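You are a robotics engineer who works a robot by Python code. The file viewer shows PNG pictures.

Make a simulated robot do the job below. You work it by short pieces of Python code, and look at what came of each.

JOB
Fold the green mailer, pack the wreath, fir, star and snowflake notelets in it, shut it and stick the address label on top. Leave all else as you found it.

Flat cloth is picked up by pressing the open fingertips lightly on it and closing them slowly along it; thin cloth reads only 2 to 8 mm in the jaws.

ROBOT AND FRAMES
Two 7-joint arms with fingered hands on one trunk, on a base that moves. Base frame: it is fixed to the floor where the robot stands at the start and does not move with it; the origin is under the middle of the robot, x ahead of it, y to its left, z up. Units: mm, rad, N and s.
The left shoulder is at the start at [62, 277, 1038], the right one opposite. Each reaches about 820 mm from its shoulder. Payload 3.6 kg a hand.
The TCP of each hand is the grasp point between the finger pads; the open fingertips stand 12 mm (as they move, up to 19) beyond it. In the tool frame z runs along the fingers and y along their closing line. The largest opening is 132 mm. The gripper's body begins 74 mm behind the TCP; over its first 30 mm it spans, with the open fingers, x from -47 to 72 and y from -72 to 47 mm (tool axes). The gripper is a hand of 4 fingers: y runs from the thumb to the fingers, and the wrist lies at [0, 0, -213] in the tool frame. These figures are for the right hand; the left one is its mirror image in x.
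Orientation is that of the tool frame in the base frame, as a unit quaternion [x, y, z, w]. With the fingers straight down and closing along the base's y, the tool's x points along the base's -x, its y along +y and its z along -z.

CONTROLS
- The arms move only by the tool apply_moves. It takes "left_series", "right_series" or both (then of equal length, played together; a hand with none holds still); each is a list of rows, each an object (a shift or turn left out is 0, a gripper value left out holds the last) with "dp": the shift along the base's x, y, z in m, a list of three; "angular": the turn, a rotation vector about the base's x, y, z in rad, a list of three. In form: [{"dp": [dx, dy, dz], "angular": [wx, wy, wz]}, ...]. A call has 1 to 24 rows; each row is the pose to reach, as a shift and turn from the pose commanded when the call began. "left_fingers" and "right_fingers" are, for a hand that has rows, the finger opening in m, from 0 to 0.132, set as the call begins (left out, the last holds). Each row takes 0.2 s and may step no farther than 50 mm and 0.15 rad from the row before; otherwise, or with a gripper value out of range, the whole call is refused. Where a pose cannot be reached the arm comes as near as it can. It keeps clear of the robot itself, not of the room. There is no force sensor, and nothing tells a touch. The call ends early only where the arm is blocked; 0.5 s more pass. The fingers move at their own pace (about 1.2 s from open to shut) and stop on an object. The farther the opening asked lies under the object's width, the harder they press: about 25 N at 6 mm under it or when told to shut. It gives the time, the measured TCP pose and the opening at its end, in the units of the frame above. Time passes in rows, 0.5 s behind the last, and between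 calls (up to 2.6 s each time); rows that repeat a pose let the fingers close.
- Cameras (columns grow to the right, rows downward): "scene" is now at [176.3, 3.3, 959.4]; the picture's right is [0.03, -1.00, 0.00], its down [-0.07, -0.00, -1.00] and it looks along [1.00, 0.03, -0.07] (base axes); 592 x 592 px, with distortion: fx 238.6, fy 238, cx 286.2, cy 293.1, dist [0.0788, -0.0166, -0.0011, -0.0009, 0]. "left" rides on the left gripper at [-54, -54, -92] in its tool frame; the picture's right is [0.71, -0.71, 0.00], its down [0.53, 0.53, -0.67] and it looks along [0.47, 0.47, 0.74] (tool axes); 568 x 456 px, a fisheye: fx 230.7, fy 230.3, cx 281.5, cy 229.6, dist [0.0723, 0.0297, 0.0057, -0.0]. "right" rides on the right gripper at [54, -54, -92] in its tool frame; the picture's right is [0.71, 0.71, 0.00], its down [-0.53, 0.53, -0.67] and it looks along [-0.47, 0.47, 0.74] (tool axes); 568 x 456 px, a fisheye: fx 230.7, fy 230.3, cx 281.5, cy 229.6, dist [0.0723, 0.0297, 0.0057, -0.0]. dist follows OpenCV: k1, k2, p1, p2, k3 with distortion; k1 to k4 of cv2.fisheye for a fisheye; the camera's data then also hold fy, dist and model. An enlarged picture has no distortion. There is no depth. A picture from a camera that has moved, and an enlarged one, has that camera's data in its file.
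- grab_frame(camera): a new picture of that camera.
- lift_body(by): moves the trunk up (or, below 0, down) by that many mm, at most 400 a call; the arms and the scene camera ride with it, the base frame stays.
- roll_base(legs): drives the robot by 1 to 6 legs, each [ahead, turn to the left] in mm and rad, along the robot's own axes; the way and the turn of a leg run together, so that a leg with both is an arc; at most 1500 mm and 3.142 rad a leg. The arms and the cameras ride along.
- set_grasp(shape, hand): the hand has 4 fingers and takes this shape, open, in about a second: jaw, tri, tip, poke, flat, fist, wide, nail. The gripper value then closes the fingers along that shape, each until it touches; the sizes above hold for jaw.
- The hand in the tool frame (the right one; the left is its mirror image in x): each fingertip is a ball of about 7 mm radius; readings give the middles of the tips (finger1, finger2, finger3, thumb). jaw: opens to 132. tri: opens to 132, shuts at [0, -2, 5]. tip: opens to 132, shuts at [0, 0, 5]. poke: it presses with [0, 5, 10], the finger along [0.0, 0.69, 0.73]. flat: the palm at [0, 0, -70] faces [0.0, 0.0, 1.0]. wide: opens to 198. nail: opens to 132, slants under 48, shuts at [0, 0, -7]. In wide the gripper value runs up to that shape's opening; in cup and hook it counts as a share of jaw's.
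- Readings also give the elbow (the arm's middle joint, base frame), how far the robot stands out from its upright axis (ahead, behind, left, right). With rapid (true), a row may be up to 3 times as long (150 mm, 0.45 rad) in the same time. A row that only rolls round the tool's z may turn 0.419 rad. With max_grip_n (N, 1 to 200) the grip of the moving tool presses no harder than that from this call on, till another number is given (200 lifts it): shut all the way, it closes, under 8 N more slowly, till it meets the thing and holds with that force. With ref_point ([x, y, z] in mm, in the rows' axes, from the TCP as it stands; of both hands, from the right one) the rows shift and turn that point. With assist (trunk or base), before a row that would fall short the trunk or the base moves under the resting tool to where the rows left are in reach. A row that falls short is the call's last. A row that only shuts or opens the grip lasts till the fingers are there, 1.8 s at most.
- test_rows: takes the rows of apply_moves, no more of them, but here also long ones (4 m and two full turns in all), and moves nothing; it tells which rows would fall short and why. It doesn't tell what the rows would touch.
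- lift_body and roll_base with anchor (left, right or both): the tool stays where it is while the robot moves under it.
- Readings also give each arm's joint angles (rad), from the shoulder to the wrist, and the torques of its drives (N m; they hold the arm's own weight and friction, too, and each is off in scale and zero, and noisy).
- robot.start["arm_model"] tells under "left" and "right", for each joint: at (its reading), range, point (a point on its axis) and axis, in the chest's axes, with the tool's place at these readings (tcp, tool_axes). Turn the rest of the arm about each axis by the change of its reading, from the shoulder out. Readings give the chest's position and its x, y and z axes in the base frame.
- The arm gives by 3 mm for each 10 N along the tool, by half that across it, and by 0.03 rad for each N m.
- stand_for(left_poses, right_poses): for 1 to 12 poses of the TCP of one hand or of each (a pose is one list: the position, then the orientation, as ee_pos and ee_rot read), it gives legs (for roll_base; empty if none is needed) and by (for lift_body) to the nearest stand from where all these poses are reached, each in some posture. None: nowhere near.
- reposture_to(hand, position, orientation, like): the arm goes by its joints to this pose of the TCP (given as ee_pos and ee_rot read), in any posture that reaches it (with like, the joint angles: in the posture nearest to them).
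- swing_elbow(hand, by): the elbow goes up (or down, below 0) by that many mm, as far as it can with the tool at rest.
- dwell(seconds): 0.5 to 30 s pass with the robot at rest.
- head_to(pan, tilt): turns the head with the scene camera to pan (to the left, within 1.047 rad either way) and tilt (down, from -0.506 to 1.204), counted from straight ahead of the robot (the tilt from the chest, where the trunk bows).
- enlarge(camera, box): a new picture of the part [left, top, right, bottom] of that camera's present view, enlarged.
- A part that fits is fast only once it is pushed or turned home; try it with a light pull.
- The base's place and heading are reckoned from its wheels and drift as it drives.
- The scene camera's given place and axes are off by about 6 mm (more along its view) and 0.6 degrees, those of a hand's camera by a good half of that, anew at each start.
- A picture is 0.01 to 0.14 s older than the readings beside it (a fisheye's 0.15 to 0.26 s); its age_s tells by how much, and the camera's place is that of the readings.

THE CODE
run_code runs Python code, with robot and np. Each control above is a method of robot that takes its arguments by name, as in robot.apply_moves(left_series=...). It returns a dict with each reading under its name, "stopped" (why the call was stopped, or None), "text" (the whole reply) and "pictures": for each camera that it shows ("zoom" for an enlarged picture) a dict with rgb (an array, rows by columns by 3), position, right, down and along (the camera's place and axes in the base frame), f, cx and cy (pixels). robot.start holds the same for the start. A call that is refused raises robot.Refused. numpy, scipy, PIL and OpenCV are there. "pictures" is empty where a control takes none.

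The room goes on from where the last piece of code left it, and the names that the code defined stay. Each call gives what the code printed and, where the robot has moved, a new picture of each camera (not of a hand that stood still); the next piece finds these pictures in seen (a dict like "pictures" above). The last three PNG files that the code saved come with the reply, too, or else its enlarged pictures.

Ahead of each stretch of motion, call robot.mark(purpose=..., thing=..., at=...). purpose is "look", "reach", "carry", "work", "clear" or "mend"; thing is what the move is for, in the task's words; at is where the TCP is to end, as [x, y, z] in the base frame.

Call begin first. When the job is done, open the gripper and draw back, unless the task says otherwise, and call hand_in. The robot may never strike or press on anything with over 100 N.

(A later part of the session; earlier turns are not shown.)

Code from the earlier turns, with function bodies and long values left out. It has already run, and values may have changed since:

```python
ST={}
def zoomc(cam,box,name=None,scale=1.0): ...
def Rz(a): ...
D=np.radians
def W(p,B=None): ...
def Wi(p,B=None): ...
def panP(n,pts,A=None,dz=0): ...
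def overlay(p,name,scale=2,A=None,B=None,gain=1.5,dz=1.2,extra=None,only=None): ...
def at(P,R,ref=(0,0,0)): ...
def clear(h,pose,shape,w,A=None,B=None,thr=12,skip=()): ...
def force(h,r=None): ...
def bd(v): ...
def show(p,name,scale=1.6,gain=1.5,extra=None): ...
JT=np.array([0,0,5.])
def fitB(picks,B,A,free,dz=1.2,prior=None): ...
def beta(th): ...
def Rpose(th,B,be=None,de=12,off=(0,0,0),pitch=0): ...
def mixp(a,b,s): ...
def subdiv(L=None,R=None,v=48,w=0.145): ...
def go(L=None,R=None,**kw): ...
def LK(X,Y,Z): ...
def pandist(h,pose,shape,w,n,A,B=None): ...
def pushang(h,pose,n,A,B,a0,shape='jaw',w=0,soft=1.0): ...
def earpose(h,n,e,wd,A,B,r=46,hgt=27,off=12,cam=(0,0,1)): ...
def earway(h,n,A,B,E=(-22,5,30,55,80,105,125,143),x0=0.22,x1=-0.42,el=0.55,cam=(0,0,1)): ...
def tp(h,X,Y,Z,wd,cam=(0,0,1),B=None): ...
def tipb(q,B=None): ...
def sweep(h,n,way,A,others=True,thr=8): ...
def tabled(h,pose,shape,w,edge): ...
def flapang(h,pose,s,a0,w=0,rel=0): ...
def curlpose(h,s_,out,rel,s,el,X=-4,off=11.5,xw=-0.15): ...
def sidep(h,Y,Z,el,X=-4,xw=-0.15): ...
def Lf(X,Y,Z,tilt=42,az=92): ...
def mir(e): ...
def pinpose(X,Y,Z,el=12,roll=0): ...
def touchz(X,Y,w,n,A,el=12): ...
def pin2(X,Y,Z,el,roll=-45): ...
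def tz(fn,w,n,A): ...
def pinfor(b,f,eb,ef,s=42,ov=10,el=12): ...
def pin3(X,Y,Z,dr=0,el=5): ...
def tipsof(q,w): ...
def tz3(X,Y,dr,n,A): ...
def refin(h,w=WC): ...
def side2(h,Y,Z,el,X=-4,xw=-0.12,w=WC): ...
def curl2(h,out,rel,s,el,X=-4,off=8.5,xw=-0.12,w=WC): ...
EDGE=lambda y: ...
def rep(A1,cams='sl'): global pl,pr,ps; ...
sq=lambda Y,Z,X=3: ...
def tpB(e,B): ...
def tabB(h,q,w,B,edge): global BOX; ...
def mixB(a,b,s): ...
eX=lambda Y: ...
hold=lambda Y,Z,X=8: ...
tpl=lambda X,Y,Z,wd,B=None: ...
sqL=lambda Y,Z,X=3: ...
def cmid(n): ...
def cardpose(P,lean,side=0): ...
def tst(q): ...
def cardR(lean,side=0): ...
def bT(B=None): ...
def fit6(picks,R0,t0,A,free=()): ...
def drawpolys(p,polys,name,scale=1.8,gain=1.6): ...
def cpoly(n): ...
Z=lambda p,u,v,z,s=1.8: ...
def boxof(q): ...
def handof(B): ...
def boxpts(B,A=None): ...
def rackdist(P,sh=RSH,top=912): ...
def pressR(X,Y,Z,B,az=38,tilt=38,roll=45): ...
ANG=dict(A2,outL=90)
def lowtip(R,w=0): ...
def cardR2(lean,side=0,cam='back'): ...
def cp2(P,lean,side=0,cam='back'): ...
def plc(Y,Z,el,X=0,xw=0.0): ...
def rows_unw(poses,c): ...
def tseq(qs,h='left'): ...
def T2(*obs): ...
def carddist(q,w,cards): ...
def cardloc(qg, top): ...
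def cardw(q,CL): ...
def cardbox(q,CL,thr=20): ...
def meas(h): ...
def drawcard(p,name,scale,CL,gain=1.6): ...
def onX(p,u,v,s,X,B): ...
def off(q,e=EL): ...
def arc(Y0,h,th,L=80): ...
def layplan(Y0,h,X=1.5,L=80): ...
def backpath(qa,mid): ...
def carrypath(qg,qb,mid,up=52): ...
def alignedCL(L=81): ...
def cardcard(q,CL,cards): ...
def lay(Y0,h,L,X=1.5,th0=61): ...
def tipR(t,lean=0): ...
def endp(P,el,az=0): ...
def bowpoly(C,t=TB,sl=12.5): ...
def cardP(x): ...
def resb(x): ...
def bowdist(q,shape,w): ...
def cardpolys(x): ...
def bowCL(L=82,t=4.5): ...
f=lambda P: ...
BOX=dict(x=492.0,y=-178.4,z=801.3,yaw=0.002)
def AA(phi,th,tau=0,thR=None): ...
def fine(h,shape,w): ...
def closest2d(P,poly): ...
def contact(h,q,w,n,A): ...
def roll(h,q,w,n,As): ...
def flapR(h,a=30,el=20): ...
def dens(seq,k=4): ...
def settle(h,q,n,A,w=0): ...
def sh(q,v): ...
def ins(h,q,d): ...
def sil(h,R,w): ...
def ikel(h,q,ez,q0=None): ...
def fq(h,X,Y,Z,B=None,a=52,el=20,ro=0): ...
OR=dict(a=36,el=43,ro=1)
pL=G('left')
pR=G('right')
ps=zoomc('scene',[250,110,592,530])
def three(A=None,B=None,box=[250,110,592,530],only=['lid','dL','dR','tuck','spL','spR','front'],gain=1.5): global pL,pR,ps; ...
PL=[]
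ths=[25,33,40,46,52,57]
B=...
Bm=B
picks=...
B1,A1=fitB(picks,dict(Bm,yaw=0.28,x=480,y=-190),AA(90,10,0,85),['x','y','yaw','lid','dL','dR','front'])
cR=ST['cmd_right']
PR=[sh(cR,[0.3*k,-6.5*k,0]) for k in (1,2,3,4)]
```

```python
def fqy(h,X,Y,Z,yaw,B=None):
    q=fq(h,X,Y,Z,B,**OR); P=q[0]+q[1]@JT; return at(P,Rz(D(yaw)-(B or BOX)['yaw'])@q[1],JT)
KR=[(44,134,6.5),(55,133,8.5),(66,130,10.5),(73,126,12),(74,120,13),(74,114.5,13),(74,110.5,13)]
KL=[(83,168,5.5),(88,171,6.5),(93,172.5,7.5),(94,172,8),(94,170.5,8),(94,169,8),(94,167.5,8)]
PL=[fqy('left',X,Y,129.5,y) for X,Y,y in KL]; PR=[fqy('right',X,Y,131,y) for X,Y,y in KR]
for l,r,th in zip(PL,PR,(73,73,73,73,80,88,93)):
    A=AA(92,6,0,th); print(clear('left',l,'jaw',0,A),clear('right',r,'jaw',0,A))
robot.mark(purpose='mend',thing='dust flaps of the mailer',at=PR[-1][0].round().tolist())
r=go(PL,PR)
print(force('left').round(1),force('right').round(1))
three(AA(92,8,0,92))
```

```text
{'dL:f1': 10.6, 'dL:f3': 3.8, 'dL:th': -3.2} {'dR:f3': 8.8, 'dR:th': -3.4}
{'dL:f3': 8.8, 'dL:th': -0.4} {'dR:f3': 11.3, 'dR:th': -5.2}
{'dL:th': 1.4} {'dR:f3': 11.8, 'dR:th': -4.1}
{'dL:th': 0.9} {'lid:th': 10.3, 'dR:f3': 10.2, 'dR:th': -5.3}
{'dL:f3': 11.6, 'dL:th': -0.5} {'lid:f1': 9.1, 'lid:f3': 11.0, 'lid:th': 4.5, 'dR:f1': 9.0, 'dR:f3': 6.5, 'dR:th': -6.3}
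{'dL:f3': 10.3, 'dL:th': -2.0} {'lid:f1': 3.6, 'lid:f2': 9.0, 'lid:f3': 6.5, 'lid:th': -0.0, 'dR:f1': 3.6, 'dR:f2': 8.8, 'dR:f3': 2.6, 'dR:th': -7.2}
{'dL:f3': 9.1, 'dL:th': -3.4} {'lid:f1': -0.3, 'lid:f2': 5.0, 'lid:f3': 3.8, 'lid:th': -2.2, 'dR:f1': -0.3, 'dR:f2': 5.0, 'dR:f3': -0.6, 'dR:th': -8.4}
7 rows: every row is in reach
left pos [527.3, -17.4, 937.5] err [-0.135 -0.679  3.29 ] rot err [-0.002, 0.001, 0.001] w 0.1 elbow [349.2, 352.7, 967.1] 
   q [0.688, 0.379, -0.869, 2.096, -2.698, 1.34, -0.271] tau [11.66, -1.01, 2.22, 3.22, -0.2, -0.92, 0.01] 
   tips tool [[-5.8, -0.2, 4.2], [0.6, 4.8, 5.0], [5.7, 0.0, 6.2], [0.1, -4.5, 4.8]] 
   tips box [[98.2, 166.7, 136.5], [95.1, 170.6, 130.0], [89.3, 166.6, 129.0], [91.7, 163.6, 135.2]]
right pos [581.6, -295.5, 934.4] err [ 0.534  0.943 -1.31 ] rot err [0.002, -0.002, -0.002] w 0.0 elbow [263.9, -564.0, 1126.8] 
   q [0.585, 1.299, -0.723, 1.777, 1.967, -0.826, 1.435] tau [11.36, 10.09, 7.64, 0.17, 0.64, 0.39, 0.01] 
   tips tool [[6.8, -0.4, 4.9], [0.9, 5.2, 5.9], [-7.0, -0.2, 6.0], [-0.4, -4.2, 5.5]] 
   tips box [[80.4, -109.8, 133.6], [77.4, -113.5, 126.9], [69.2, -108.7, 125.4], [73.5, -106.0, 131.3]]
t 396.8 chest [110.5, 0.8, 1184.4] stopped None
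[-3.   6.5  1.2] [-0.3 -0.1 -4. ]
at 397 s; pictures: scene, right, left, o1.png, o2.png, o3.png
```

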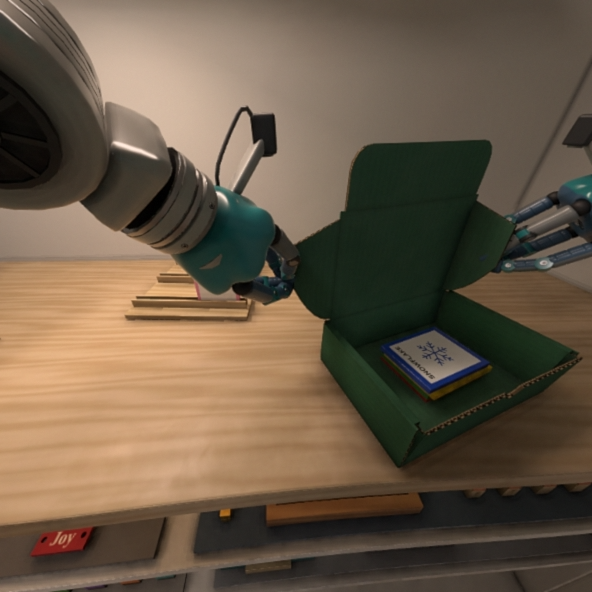

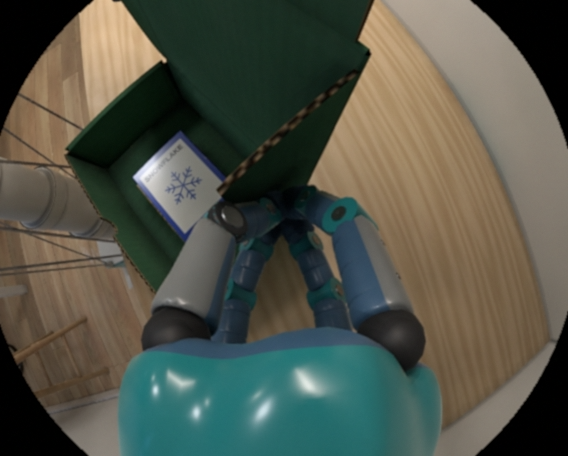

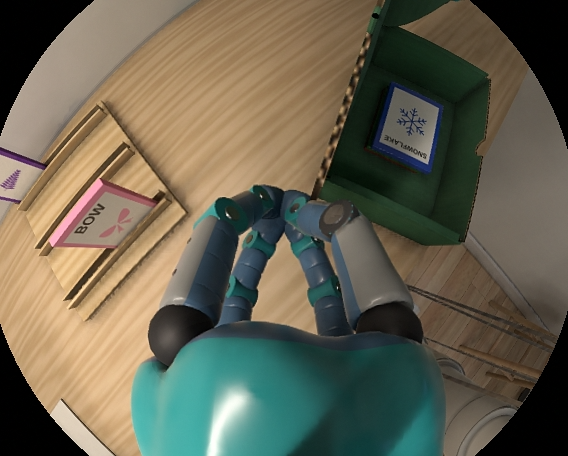

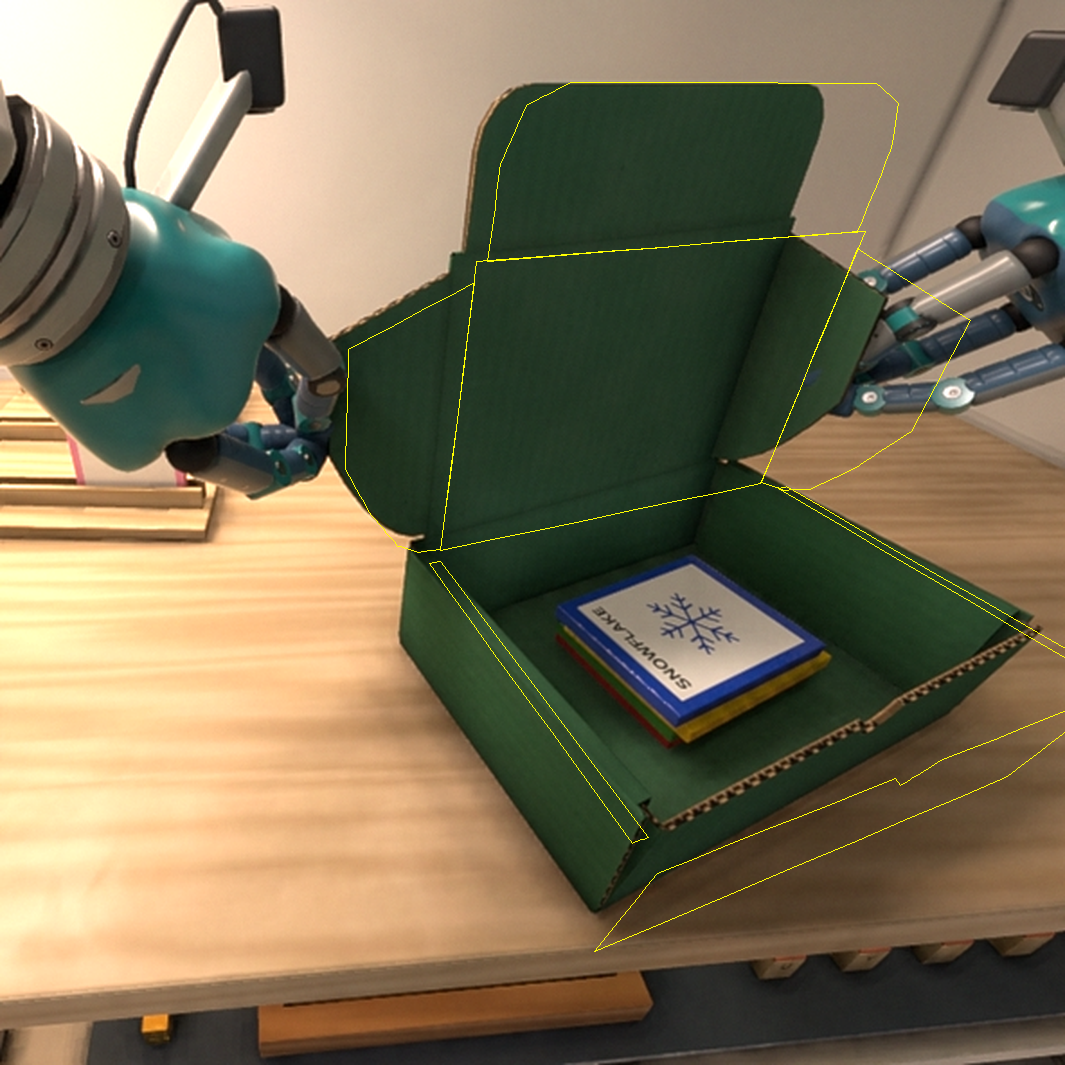

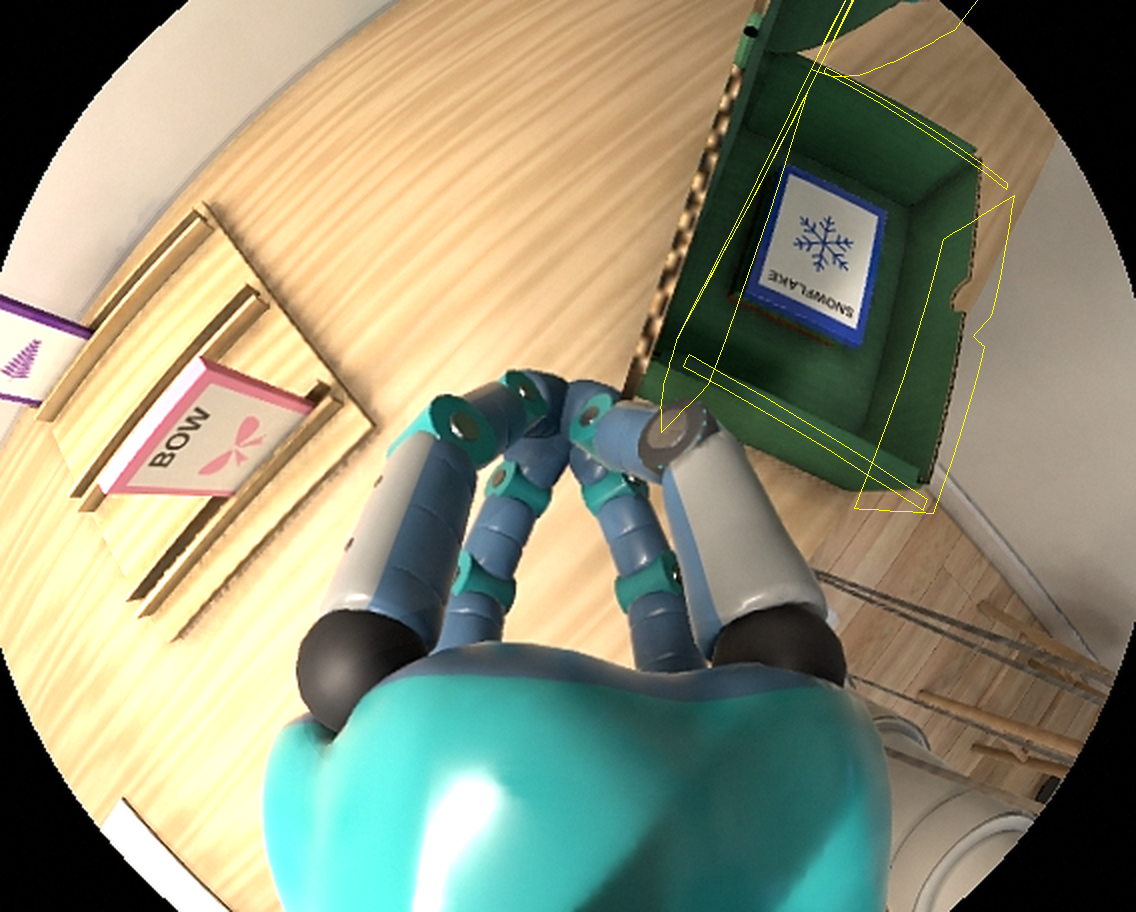

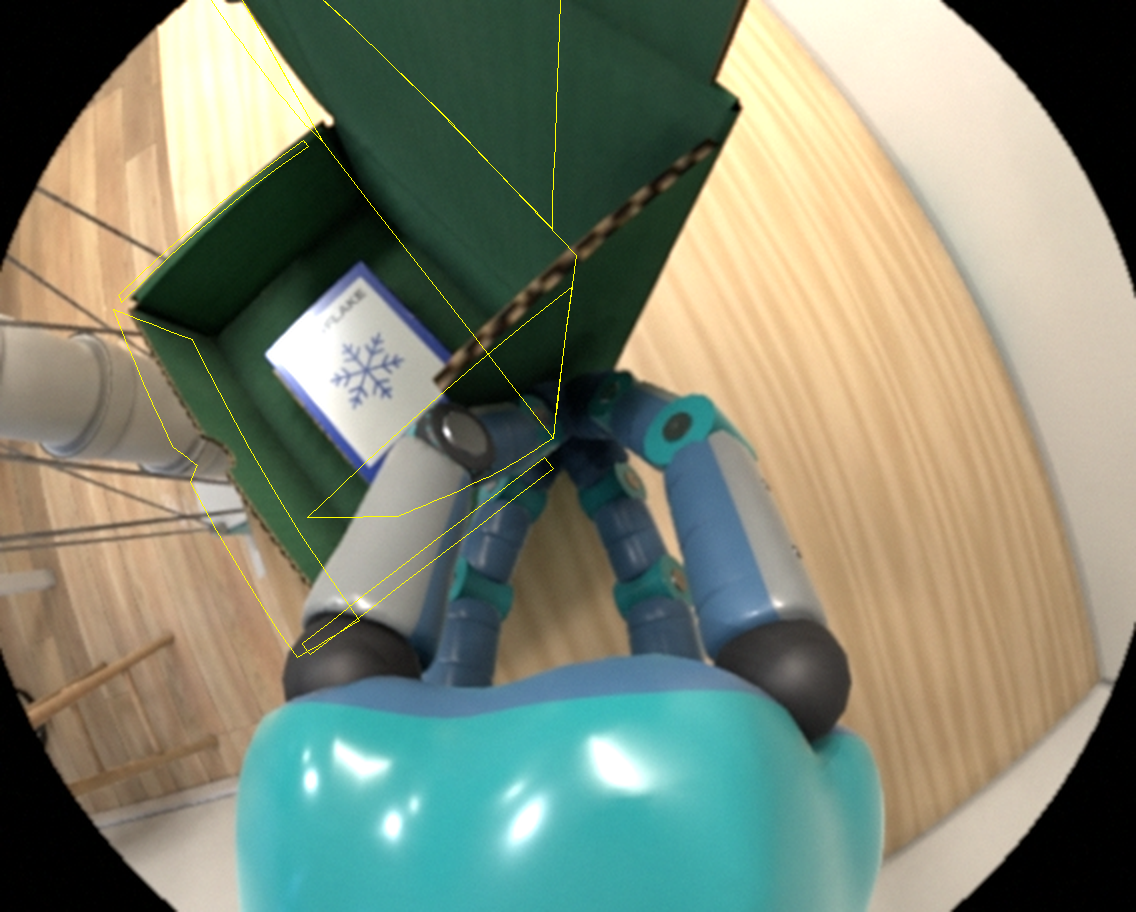

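```python
picks=[(ps,662,826,1.8,'front',(-135.7,110.5),0),(ps,872,724,1.8,'front',(-125,0),0),(ps,1040,629,1.8,'front',(-135.7,-110.5),0),(ps,451,254,1.8,'lid',(276,102.8),0),(ps,794,217,1.8,'lid',(276,-102.8),0),
 (ps,333,338,1.8,'dL',(249.5,158),0),(ps,886,296,1.8,'dR',(249.5,-158),0),
 (pL,952,298,2,'front',(-125,0),0),(pL,980,160,2,'front',(-135.7,-110.5),0),(pL,932,480,2,'front',(-135.7,110.5),0),(pL,640,362,2,'dL',(249.5,158),0),(pL,738,68,2,'dL',(268,102.8),0),
 (pR,228,456,2,'front',(-125,0),0),(pR,132,316,2,'front',(-135.7,110.5),0),(pR,439,383,2,'dR',(249.5,-158),0),(pR,713,145,2,'dR',(268,-102.8),0),(pR,738,102,2,'lid',(276,-102.8),0),(pR,334,122,2,'lid',(137.4,102.8),0)]
B1,A1=fitB(picks,dict(BOX,yaw=0.33,x=500,y=-200),AA(90,10,0,92),['x','y','yaw','lid','dL','dR','front'])
BOX.update(B1); ANG.update(A1)
for h,n in (('left','dL'),('right','dR')):
    print(h,Wi([meas(h)[0]+meas(h)[1]@JT]).round(1),Wi([ST['cmd_'+h][0]+ST['cmd_'+h][1]@JT]).round(1),panP(n,[[228,158 if h=='left' else -158]]).round(1),contact(h,meas(h),0,n,A1))
print(W([[-72,113,0],[-72,-113,0],[72,113,0],[72,-113,0]]).round(0))
zl=zoomc('left',[240,120,400,280]); show(zl,'zl',1.5,1.8); zr=zoomc('right',[170,120,330,280]); show(zr,'zr',1.5,2.2)
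```

```text
{'x': 504.3, 'y': -203.5, 'yaw': 0.3603, 'lid': 0.3, 'dL': 3.3, 'dR': 96.1, 'front': 84.1} res mm [1.9 3.1 0.5 0.3 1.1 1.8 0.9 2.  1.7 2.1 1.4 0.8 2.9 1.4 0.7 2.4 2.8 4. ]
left [[ 88.6 162.7 132.8]] [[ 88.9 163.3 129.5]] [[ 77.1 157.9 155.9]] (np.float64(-7.487740564526739), array([222.056, 158.   ,   0.   ]), array([-0.205,  0.979, -0.008]), 3, np.int64(53))
right [[  42.4 -110.7  129.7]] [[  41.6 -111.3  131. ]] [[ 25.4 -96.9 158.6]] (np.float64(-3.7920590450167184), array([ 229.194, -158.   ,    0.   ]), array([ 0.232, -0.973,  0.006]), 3, np.int64(38))
[[ 397. -123.  801.]
 [ 477. -335.  801.]
 [ 532.  -72.  801.]
 [ 612. -284.  801.]]
at 397 s; pictures: zl.png, zr.png
```

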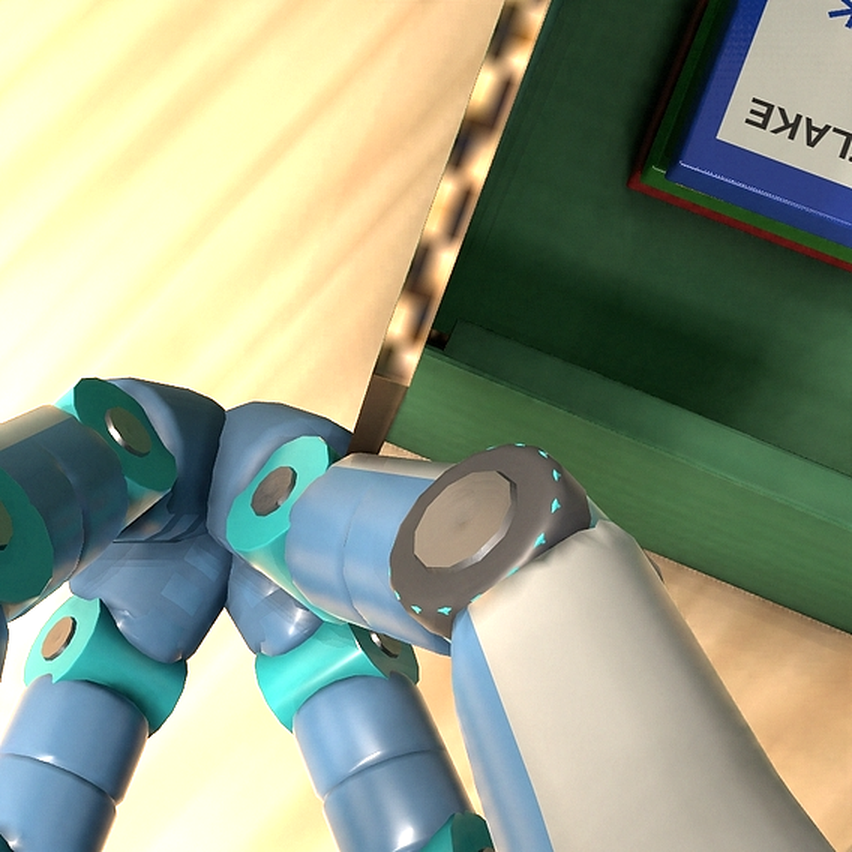

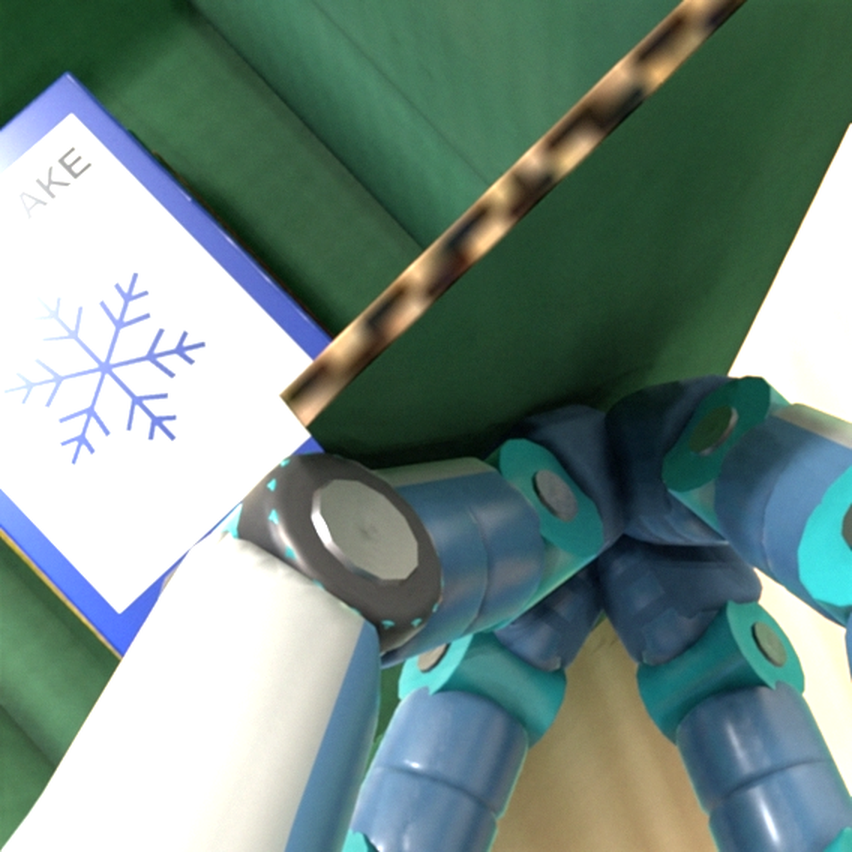

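```python
def reB(P,B0,B1): return W(Wi([P],B0),B1)[0]
hc=W([79,0,0]); Bn=dict(BOX,yaw=D(7)); d=hc-W([79,0,0],Bn); Bn['x']+=d[0]-4; Bn['y']+=d[1]; print(Bn)
cL=ST['cmd_left']; cR=ST['cmd_right']
eL=W([77,158,156]); oL=cL[0]-eL; tR=cR[0]+cR[1]@JT
PL=[];PR=[]
for s in (0.15,0.4,0.65,0.88,1.0):
    B=mixB(BOX,Bn,s); PL.append((W([77,158,156],B)+oL,cL[1])); PR.append(at(reB(tR,BOX,B),Rz(D(-9*s))@cR[1],JT))
for X,Y in ((43,123),(47,138),(55,154),(68,167),(82,171)):
    PR.append(fqy('right',X,Y,131,5,Bn))
print([q[0].round(0).tolist() for q in PL],[q[0].round(0).tolist() for q in PR])
robot.mark(purpose='mend',thing='mailer and its right dust flap',at=PR[-1][0].round().tolist())
r=go(PL,PR)
print(force('left').round(1),force('right').round(1))
three(AA(92,4,0,50),Bn)
```

```text
{'x': np.float64(495.84491677738964), 'y': np.float64(-185.31477302015682), 'z': 801.3, 'yaw': np.float64(0.12217304763960307)}
[[532.0, -15.0, 934.0], [541.0, -12.0, 934.0], [549.0, -9.0, 934.0], [556.0, -8.0, 934.0], [560.0, -7.0, 934.0]] [[576.0, -296.0, 936.0], [569.0, -296.0, 936.0], [560.0, -295.0, 936.0], [553.0, -294.0, 936.0], [549.0, -294.0, 936.0], [552.0, -305.0, 936.0], [557.0, -320.0, 936.0], [567.0, -335.0, 936.0], [582.0, -346.0, 936.0], [596.0, -348.0, 936.0]]
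10 rows: every row is in reach
left pos [561.1, -6.7, 933.5] err [ 1.323  0.589 -0.71 ] rot err [-0.003, 0.003, 0.003] w 0.1 elbow [362.3, 359.2, 977.3] 
   q [0.724, 0.405, -0.827, 2.009, -2.623, 1.276, -0.326] tau [11.35, 0.56, 2.19, 2.71, -0.33, -0.6, 0.02] 
   tips tool [[-5.8, -0.2, 4.2], [0.6, 4.8, 5.0], [5.7, 0.0, 6.2], [0.1, -4.5, 4.8]] 
   tips box [[128.5, 160.2, 132.5], [125.7, 164.4, 126.0], [119.6, 161.0, 125.0], [121.7, 157.7, 131.2]]
right pos [595.5, -348.5, 934.9] err [-0.69  -0.319 -0.81 ] rot err [-0.003, 0.001, -0.004] w 0.0 elbow [246.0, -573.0, 1137.3] 
   q [0.552, 1.37, -0.71, 1.716, 2.025, -0.777, 1.433] tau [10.39, 12.08, 7.4, -0.61, 0.4, 0.41, -0.02] 
   tips tool [[6.8, -0.4, 4.9], [0.9, 5.2, 5.9], [-7.0, -0.2, 6.0], [-0.4, -4.2, 5.5]] 
   tips box [[42.5, -166.9, 134.0], [38.7, -169.8, 127.4], [31.9, -163.2, 125.9], [36.7, -161.6, 131.7]]
t 399.8 chest [109.6, -0.7, 1182.9] stopped None
[-4.   5.6  2.8] [-0.5  1.4 -3.4]
at 400 s; pictures: scene, right, left, o1.png, o2.png, o3.png
```

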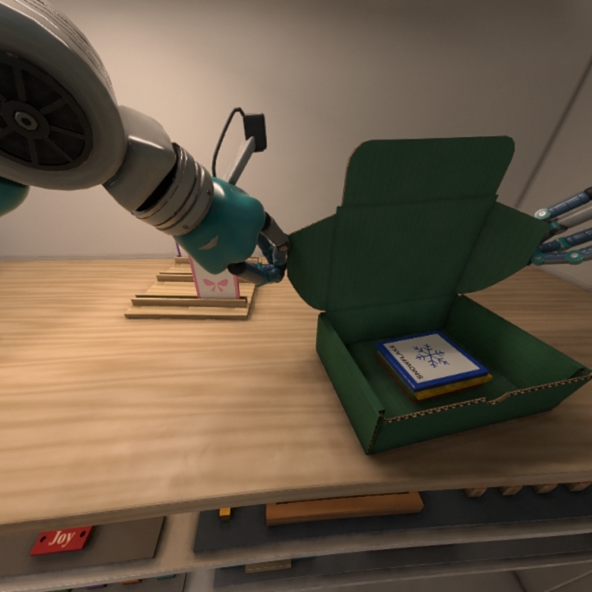

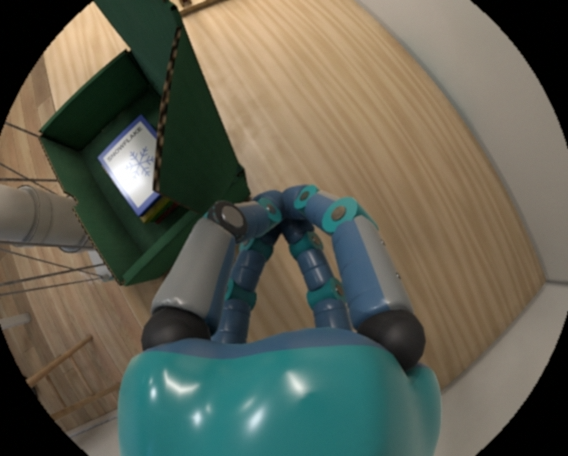

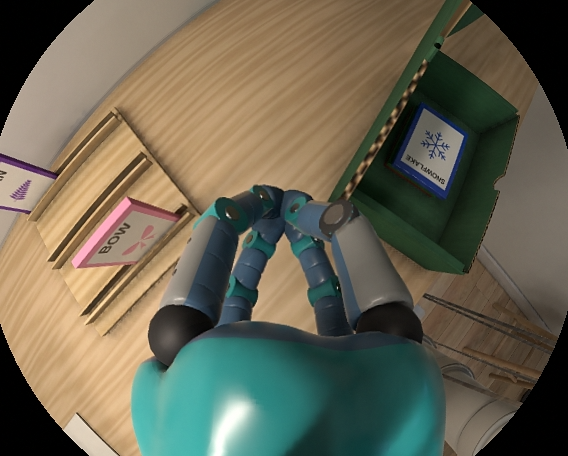

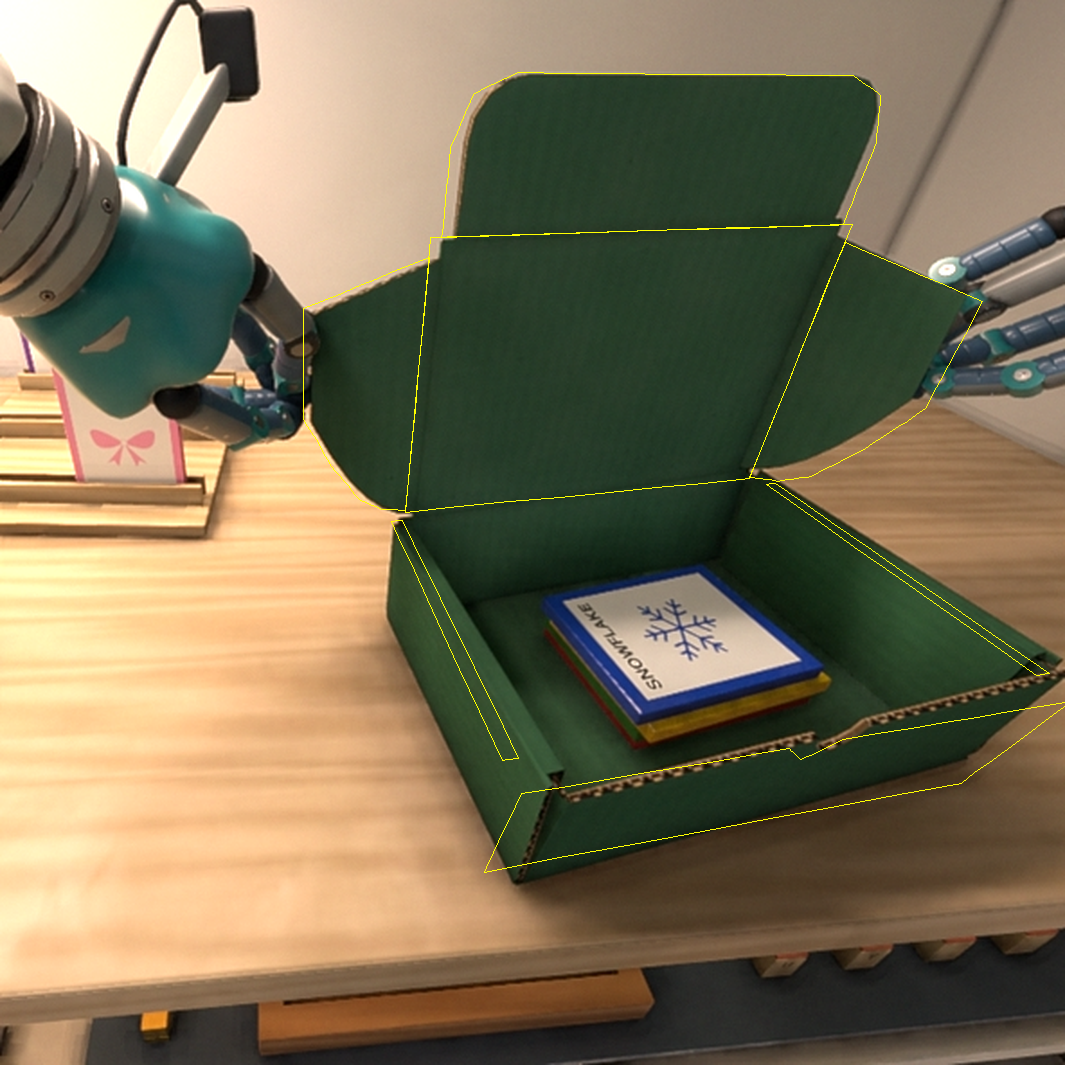

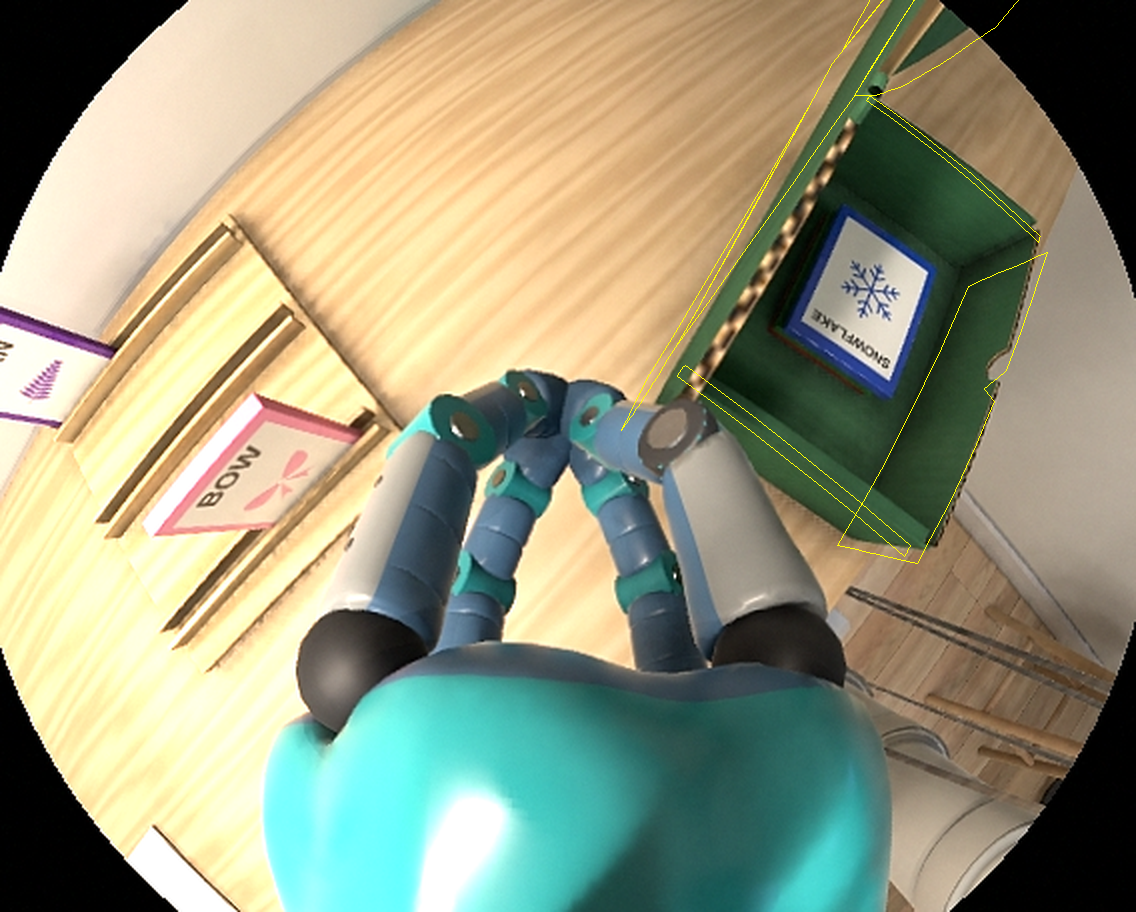

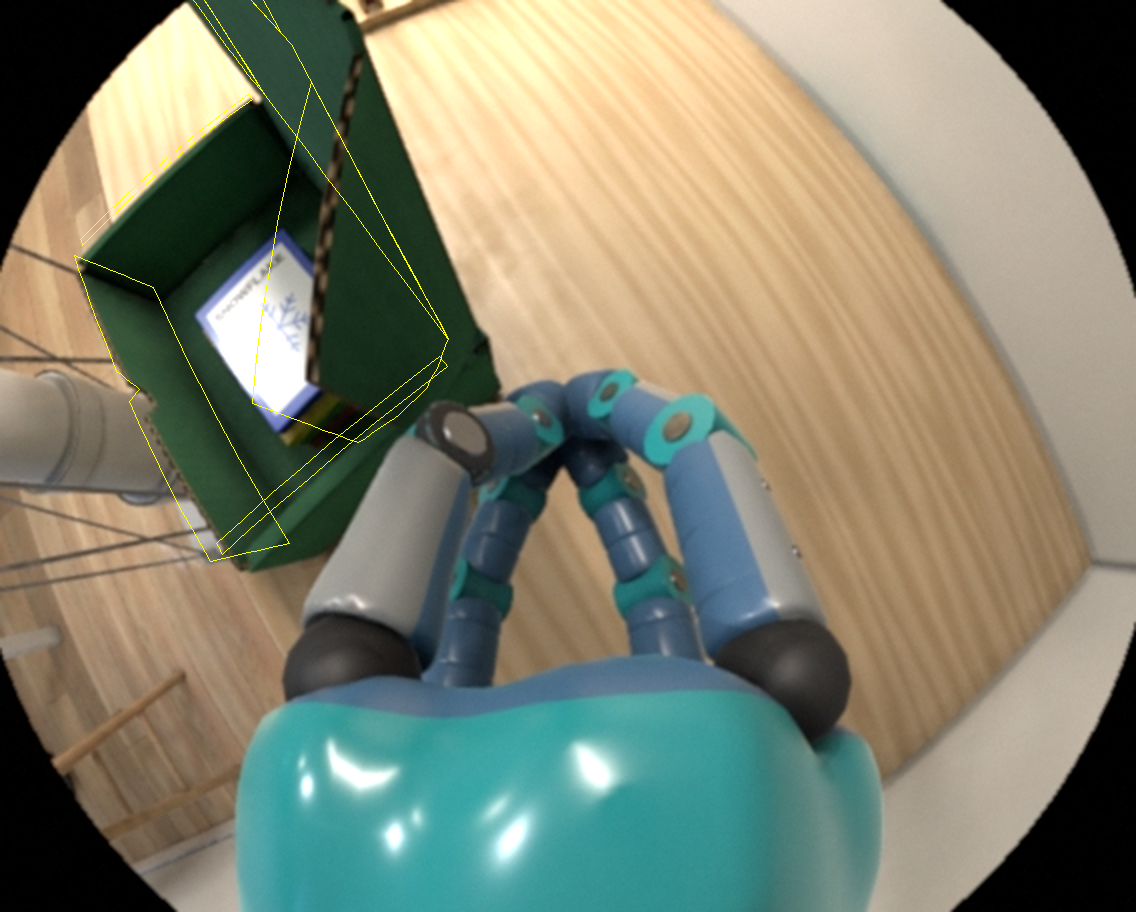

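```python
picks=[(ps,567,797,1.8,'front',(-135.7,110.5),0),(ps,829,744,1.8,'front',(-125,0),0),(ps,441,239,1.8,'lid',(276,102.8),0),(ps,840,219,1.8,'lid',(276,-102.8),0),
 (ps,312,311,1.8,'dL',(249.5,158),0),(ps,973,297,1.8,'dR',(249.5,-158),0),
 (pL,988,366,2,'front',(-125,0),0),(pL,1038,232,2,'front',(-135.7,-110.5),0),(pL,934,543,2,'front',(-135.7,110.5),0),(pL,696,388,2,'dL',(249.5,158),0),(pL,850,124,2,'dL',(268,102.8),0),
 (pR,153,402,2,'front',(-125,0),0),(pR,82,271,2,'front',(-135.7,110.5),0),(pR,242,567,2,'front',(-135.7,-110.5),0),(pR,313,381,2,'dR',(249.5,-158),0),(pR,358,58,2,'dR',(268,-102.8),0),(pR,262,101,2,'lid',(137.4,102.8),0)]
B1,A1=fitB(picks,dict(Bn,yaw=0.2),AA(90,4,0,50),['x','y','yaw','lid','dL','dR','front'])
BOX.update(B1); ANG.update(A1)
for h,n in (('left','dL'),('right','dR')):
    print(h,Wi([meas(h)[0]+meas(h)[1]@JT]).round(1),Wi([ST['cmd_'+h][0]+ST['cmd_'+h][1]@JT]).round(1),panP(n,[[228,158 if h=='left' else -158],[228,102.8 if h=='left' else -102.8]]).round(1).tolist(),contact(h,meas(h),0,n,A1))
zl=zoomc('left',[260,120,420,280]); show(zl,'zl',1.5,1.8)
for n,p,s in (('o1',ps,1.8),('o3',pR,2)): overlay(dict(p,rgb=p['rgb'].astype(float)),n,s,gain=1.7,only=['lid','dL','dR','tuck','spL','spR','front'],dz=0)
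```

```text
{'x': 500.3, 'y': -192.6, 'yaw': 0.1908, 'lid': 2.3, 'dL': 1.6, 'dR': 50.3, 'front': 85.0} res mm [0.8 2.  0.8 1.2 1.3 2.5 0.8 3.2 0.2 1.1 2.  0.3 3.9 1.7 1.3 1.2 0.4]
left [[ 97.  167.9 128.8]] [[ 95.6 167.6 129.5]] [[75.6, 158.0, 155.9], [77.1, 102.8, 155.9]] (np.float64(-4.090029280669232), array([235.043, 158.   ,   0.   ]), array([-0.161,  0.987, -0.   ]), 3, np.int64(34))
right [[  66.4 -168.4  130.2]] [[  67.1 -168.2  131. ]] [[34.7, -138.1, 156.6], [77.1, -102.8, 155.9]] (np.float64(12.090125968746058), array([ 244.722, -158.   ,    0.   ]), array([ 0.443, -0.896, -0.004]), 3, np.int64(24))
at 400 s; pictures: zl.png, o1.png, o3.png
```

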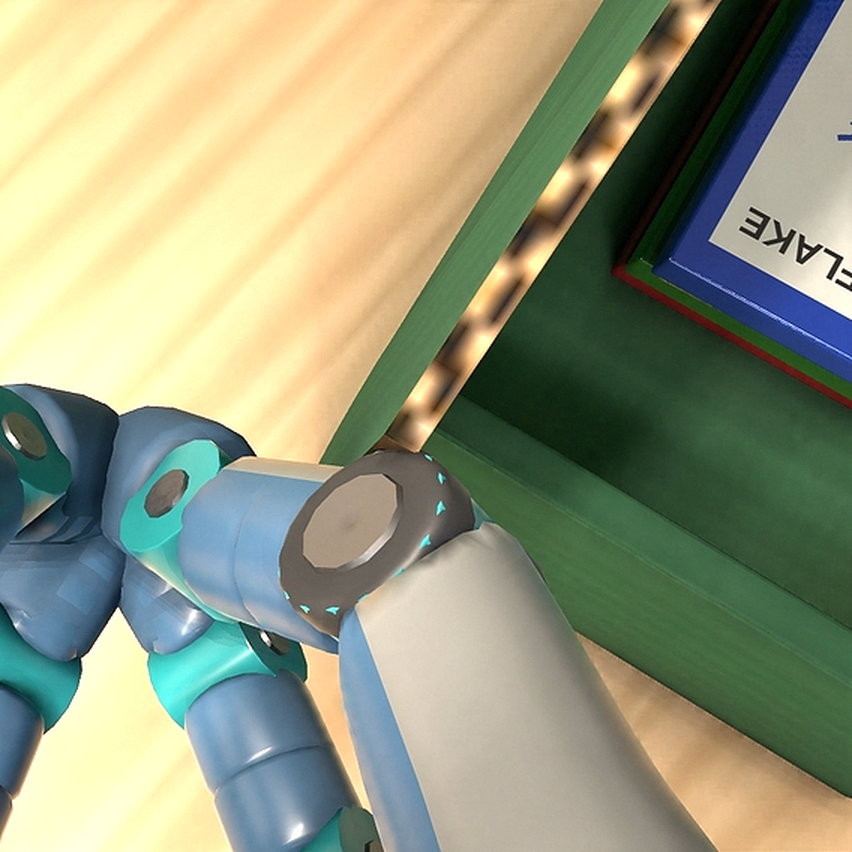

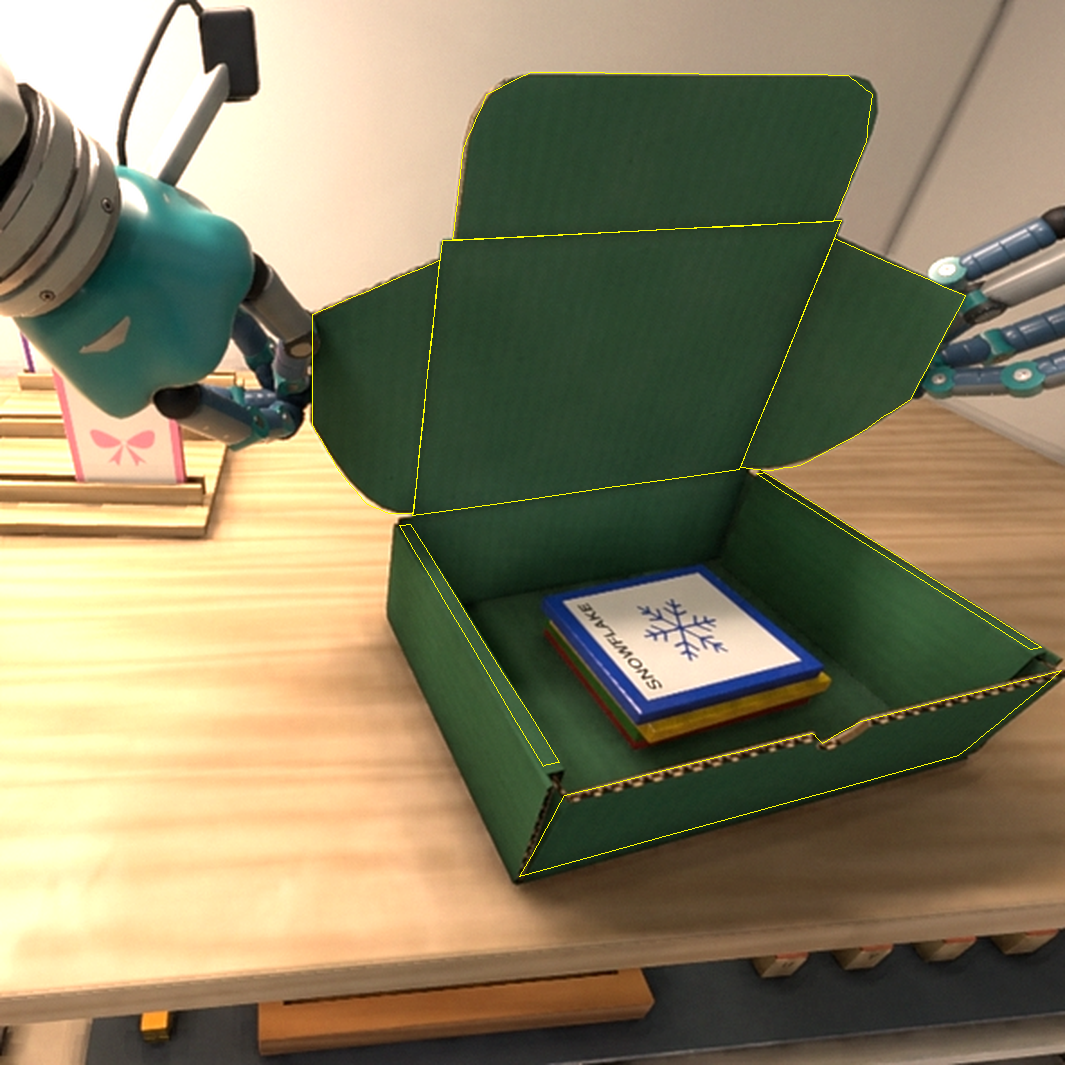

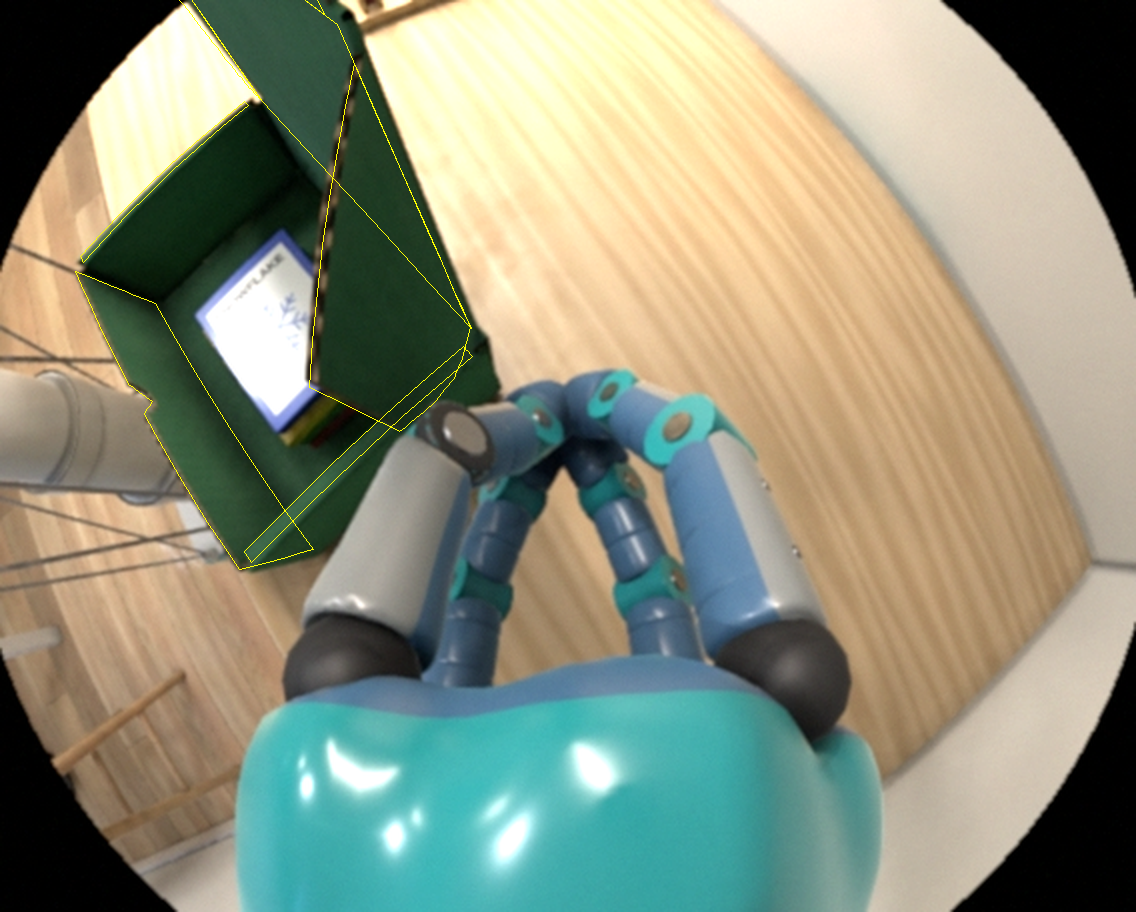

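```python
yw=np.degrees(BOX['yaw'])
KR=[(77,160,7),(83,148,9),(82.5,138,10),(79.5,130,10.5),(77,123,10.5),(75.5,116.5,10.5),(75,111.5,10.5)]
PR=[fqy('right',X,Y,131,y) for X,Y,y in KR]
cL=ST['cmd_left']
PL=[sh(cL,[dx,dy,0]) for dx,dy in ((0,0),(0,0),(-0.5,-0.5),(-1,-1),(-1.5,-1.5),(-2,-2),(-2.5,-2.5))]
for r,th in zip(PR,(50,50,50,62,73,85,93)):
    A=AA(91,2,0,th); d,c,nv,k,j=contact('right',r,0,'dR',A); print(round(d,1),c.round(0),j,clear('right',r,'jaw',0,A,skip=('dR',)))
robot.mark(purpose='work',thing='right dust flap of the mailer',at=PR[-1][0].round().tolist())
r=go(PL,PR)
print(force('left').round(1),force('right').round(1))
three(AA(91,4,0,92))
```

```text
10.7 [ 246. -155.    0.] 24 {}
5.9 [ 246. -143.    0.] 24 {}
-1.8 [ 246. -138.    0.] 24 {}
-3.0 [ 246. -134.    0.] 24 {}
-4.6 [ 246. -133.    0.] 24 {'lid:th': 6.2}
-5.1 [ 246. -132.    0.] 24 {'lid:f1': 6.1, 'lid:f2': 10.9, 'lid:f3': 6.9, 'lid:th': 0.2}
-6.1 [ 246. -132.    0.] 24 {'lid:f1': 1.2, 'lid:f2': 5.9, 'lid:f3': 3.0, 'lid:th': -3.5}
7 rows: every row is in reach
left pos [558.3, -9.2, 935.6] err [0.504 1.018 1.39 ] rot err [-0.003, 0.003, 0.003] w 0.1 elbow [357.3, 356.2, 974.0] 
   q [0.723, 0.401, -0.831, 2.012, -2.628, 1.278, -0.323] tau [11.86, -0.8, 2.18, 3.65, 0.04, -1.33, -0.03] 
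   tips tool [[-5.8, -0.2, 4.2], [0.6, 4.8, 5.0], [5.7, 0.0, 6.2], [0.1, -4.5, 4.8]] 
   tips box [[98.3, 166.2, 134.6], [94.9, 169.8, 128.1], [89.4, 165.4, 127.1], [92.0, 162.6, 133.3]]
right pos [593.7, -294.9, 935.5] err [ 0.209 -3.748 -0.21 ] rot err [-0.004, -0.003, -0.005] w 0.0 elbow [269.4, -559.3, 1127.4] 
   q [0.63, 1.295, -0.759, 1.775, 1.929, -0.792, 1.51] tau [13.26, 7.52, 7.28, 1.4, 1.18, 0.34, -0.02] 
   tips tool [[6.8, -0.4, 4.9], [0.9, 5.2, 5.9], [-7.0, -0.2, 6.0], [-0.4, -4.2, 5.5]] 
   tips box [[80.1, -115.1, 134.6], [77.2, -119.0, 128.0], [69.0, -114.4, 126.5], [73.2, -111.5, 132.3]]
t 401.5 chest [109.7, -0.8, 1182.9] stopped None
[-3.3  9.   1.6] [ 0.3 -4.4 -3.9]
at 402 s; pictures: scene, right, o1.png, o2.png, o3.png
```

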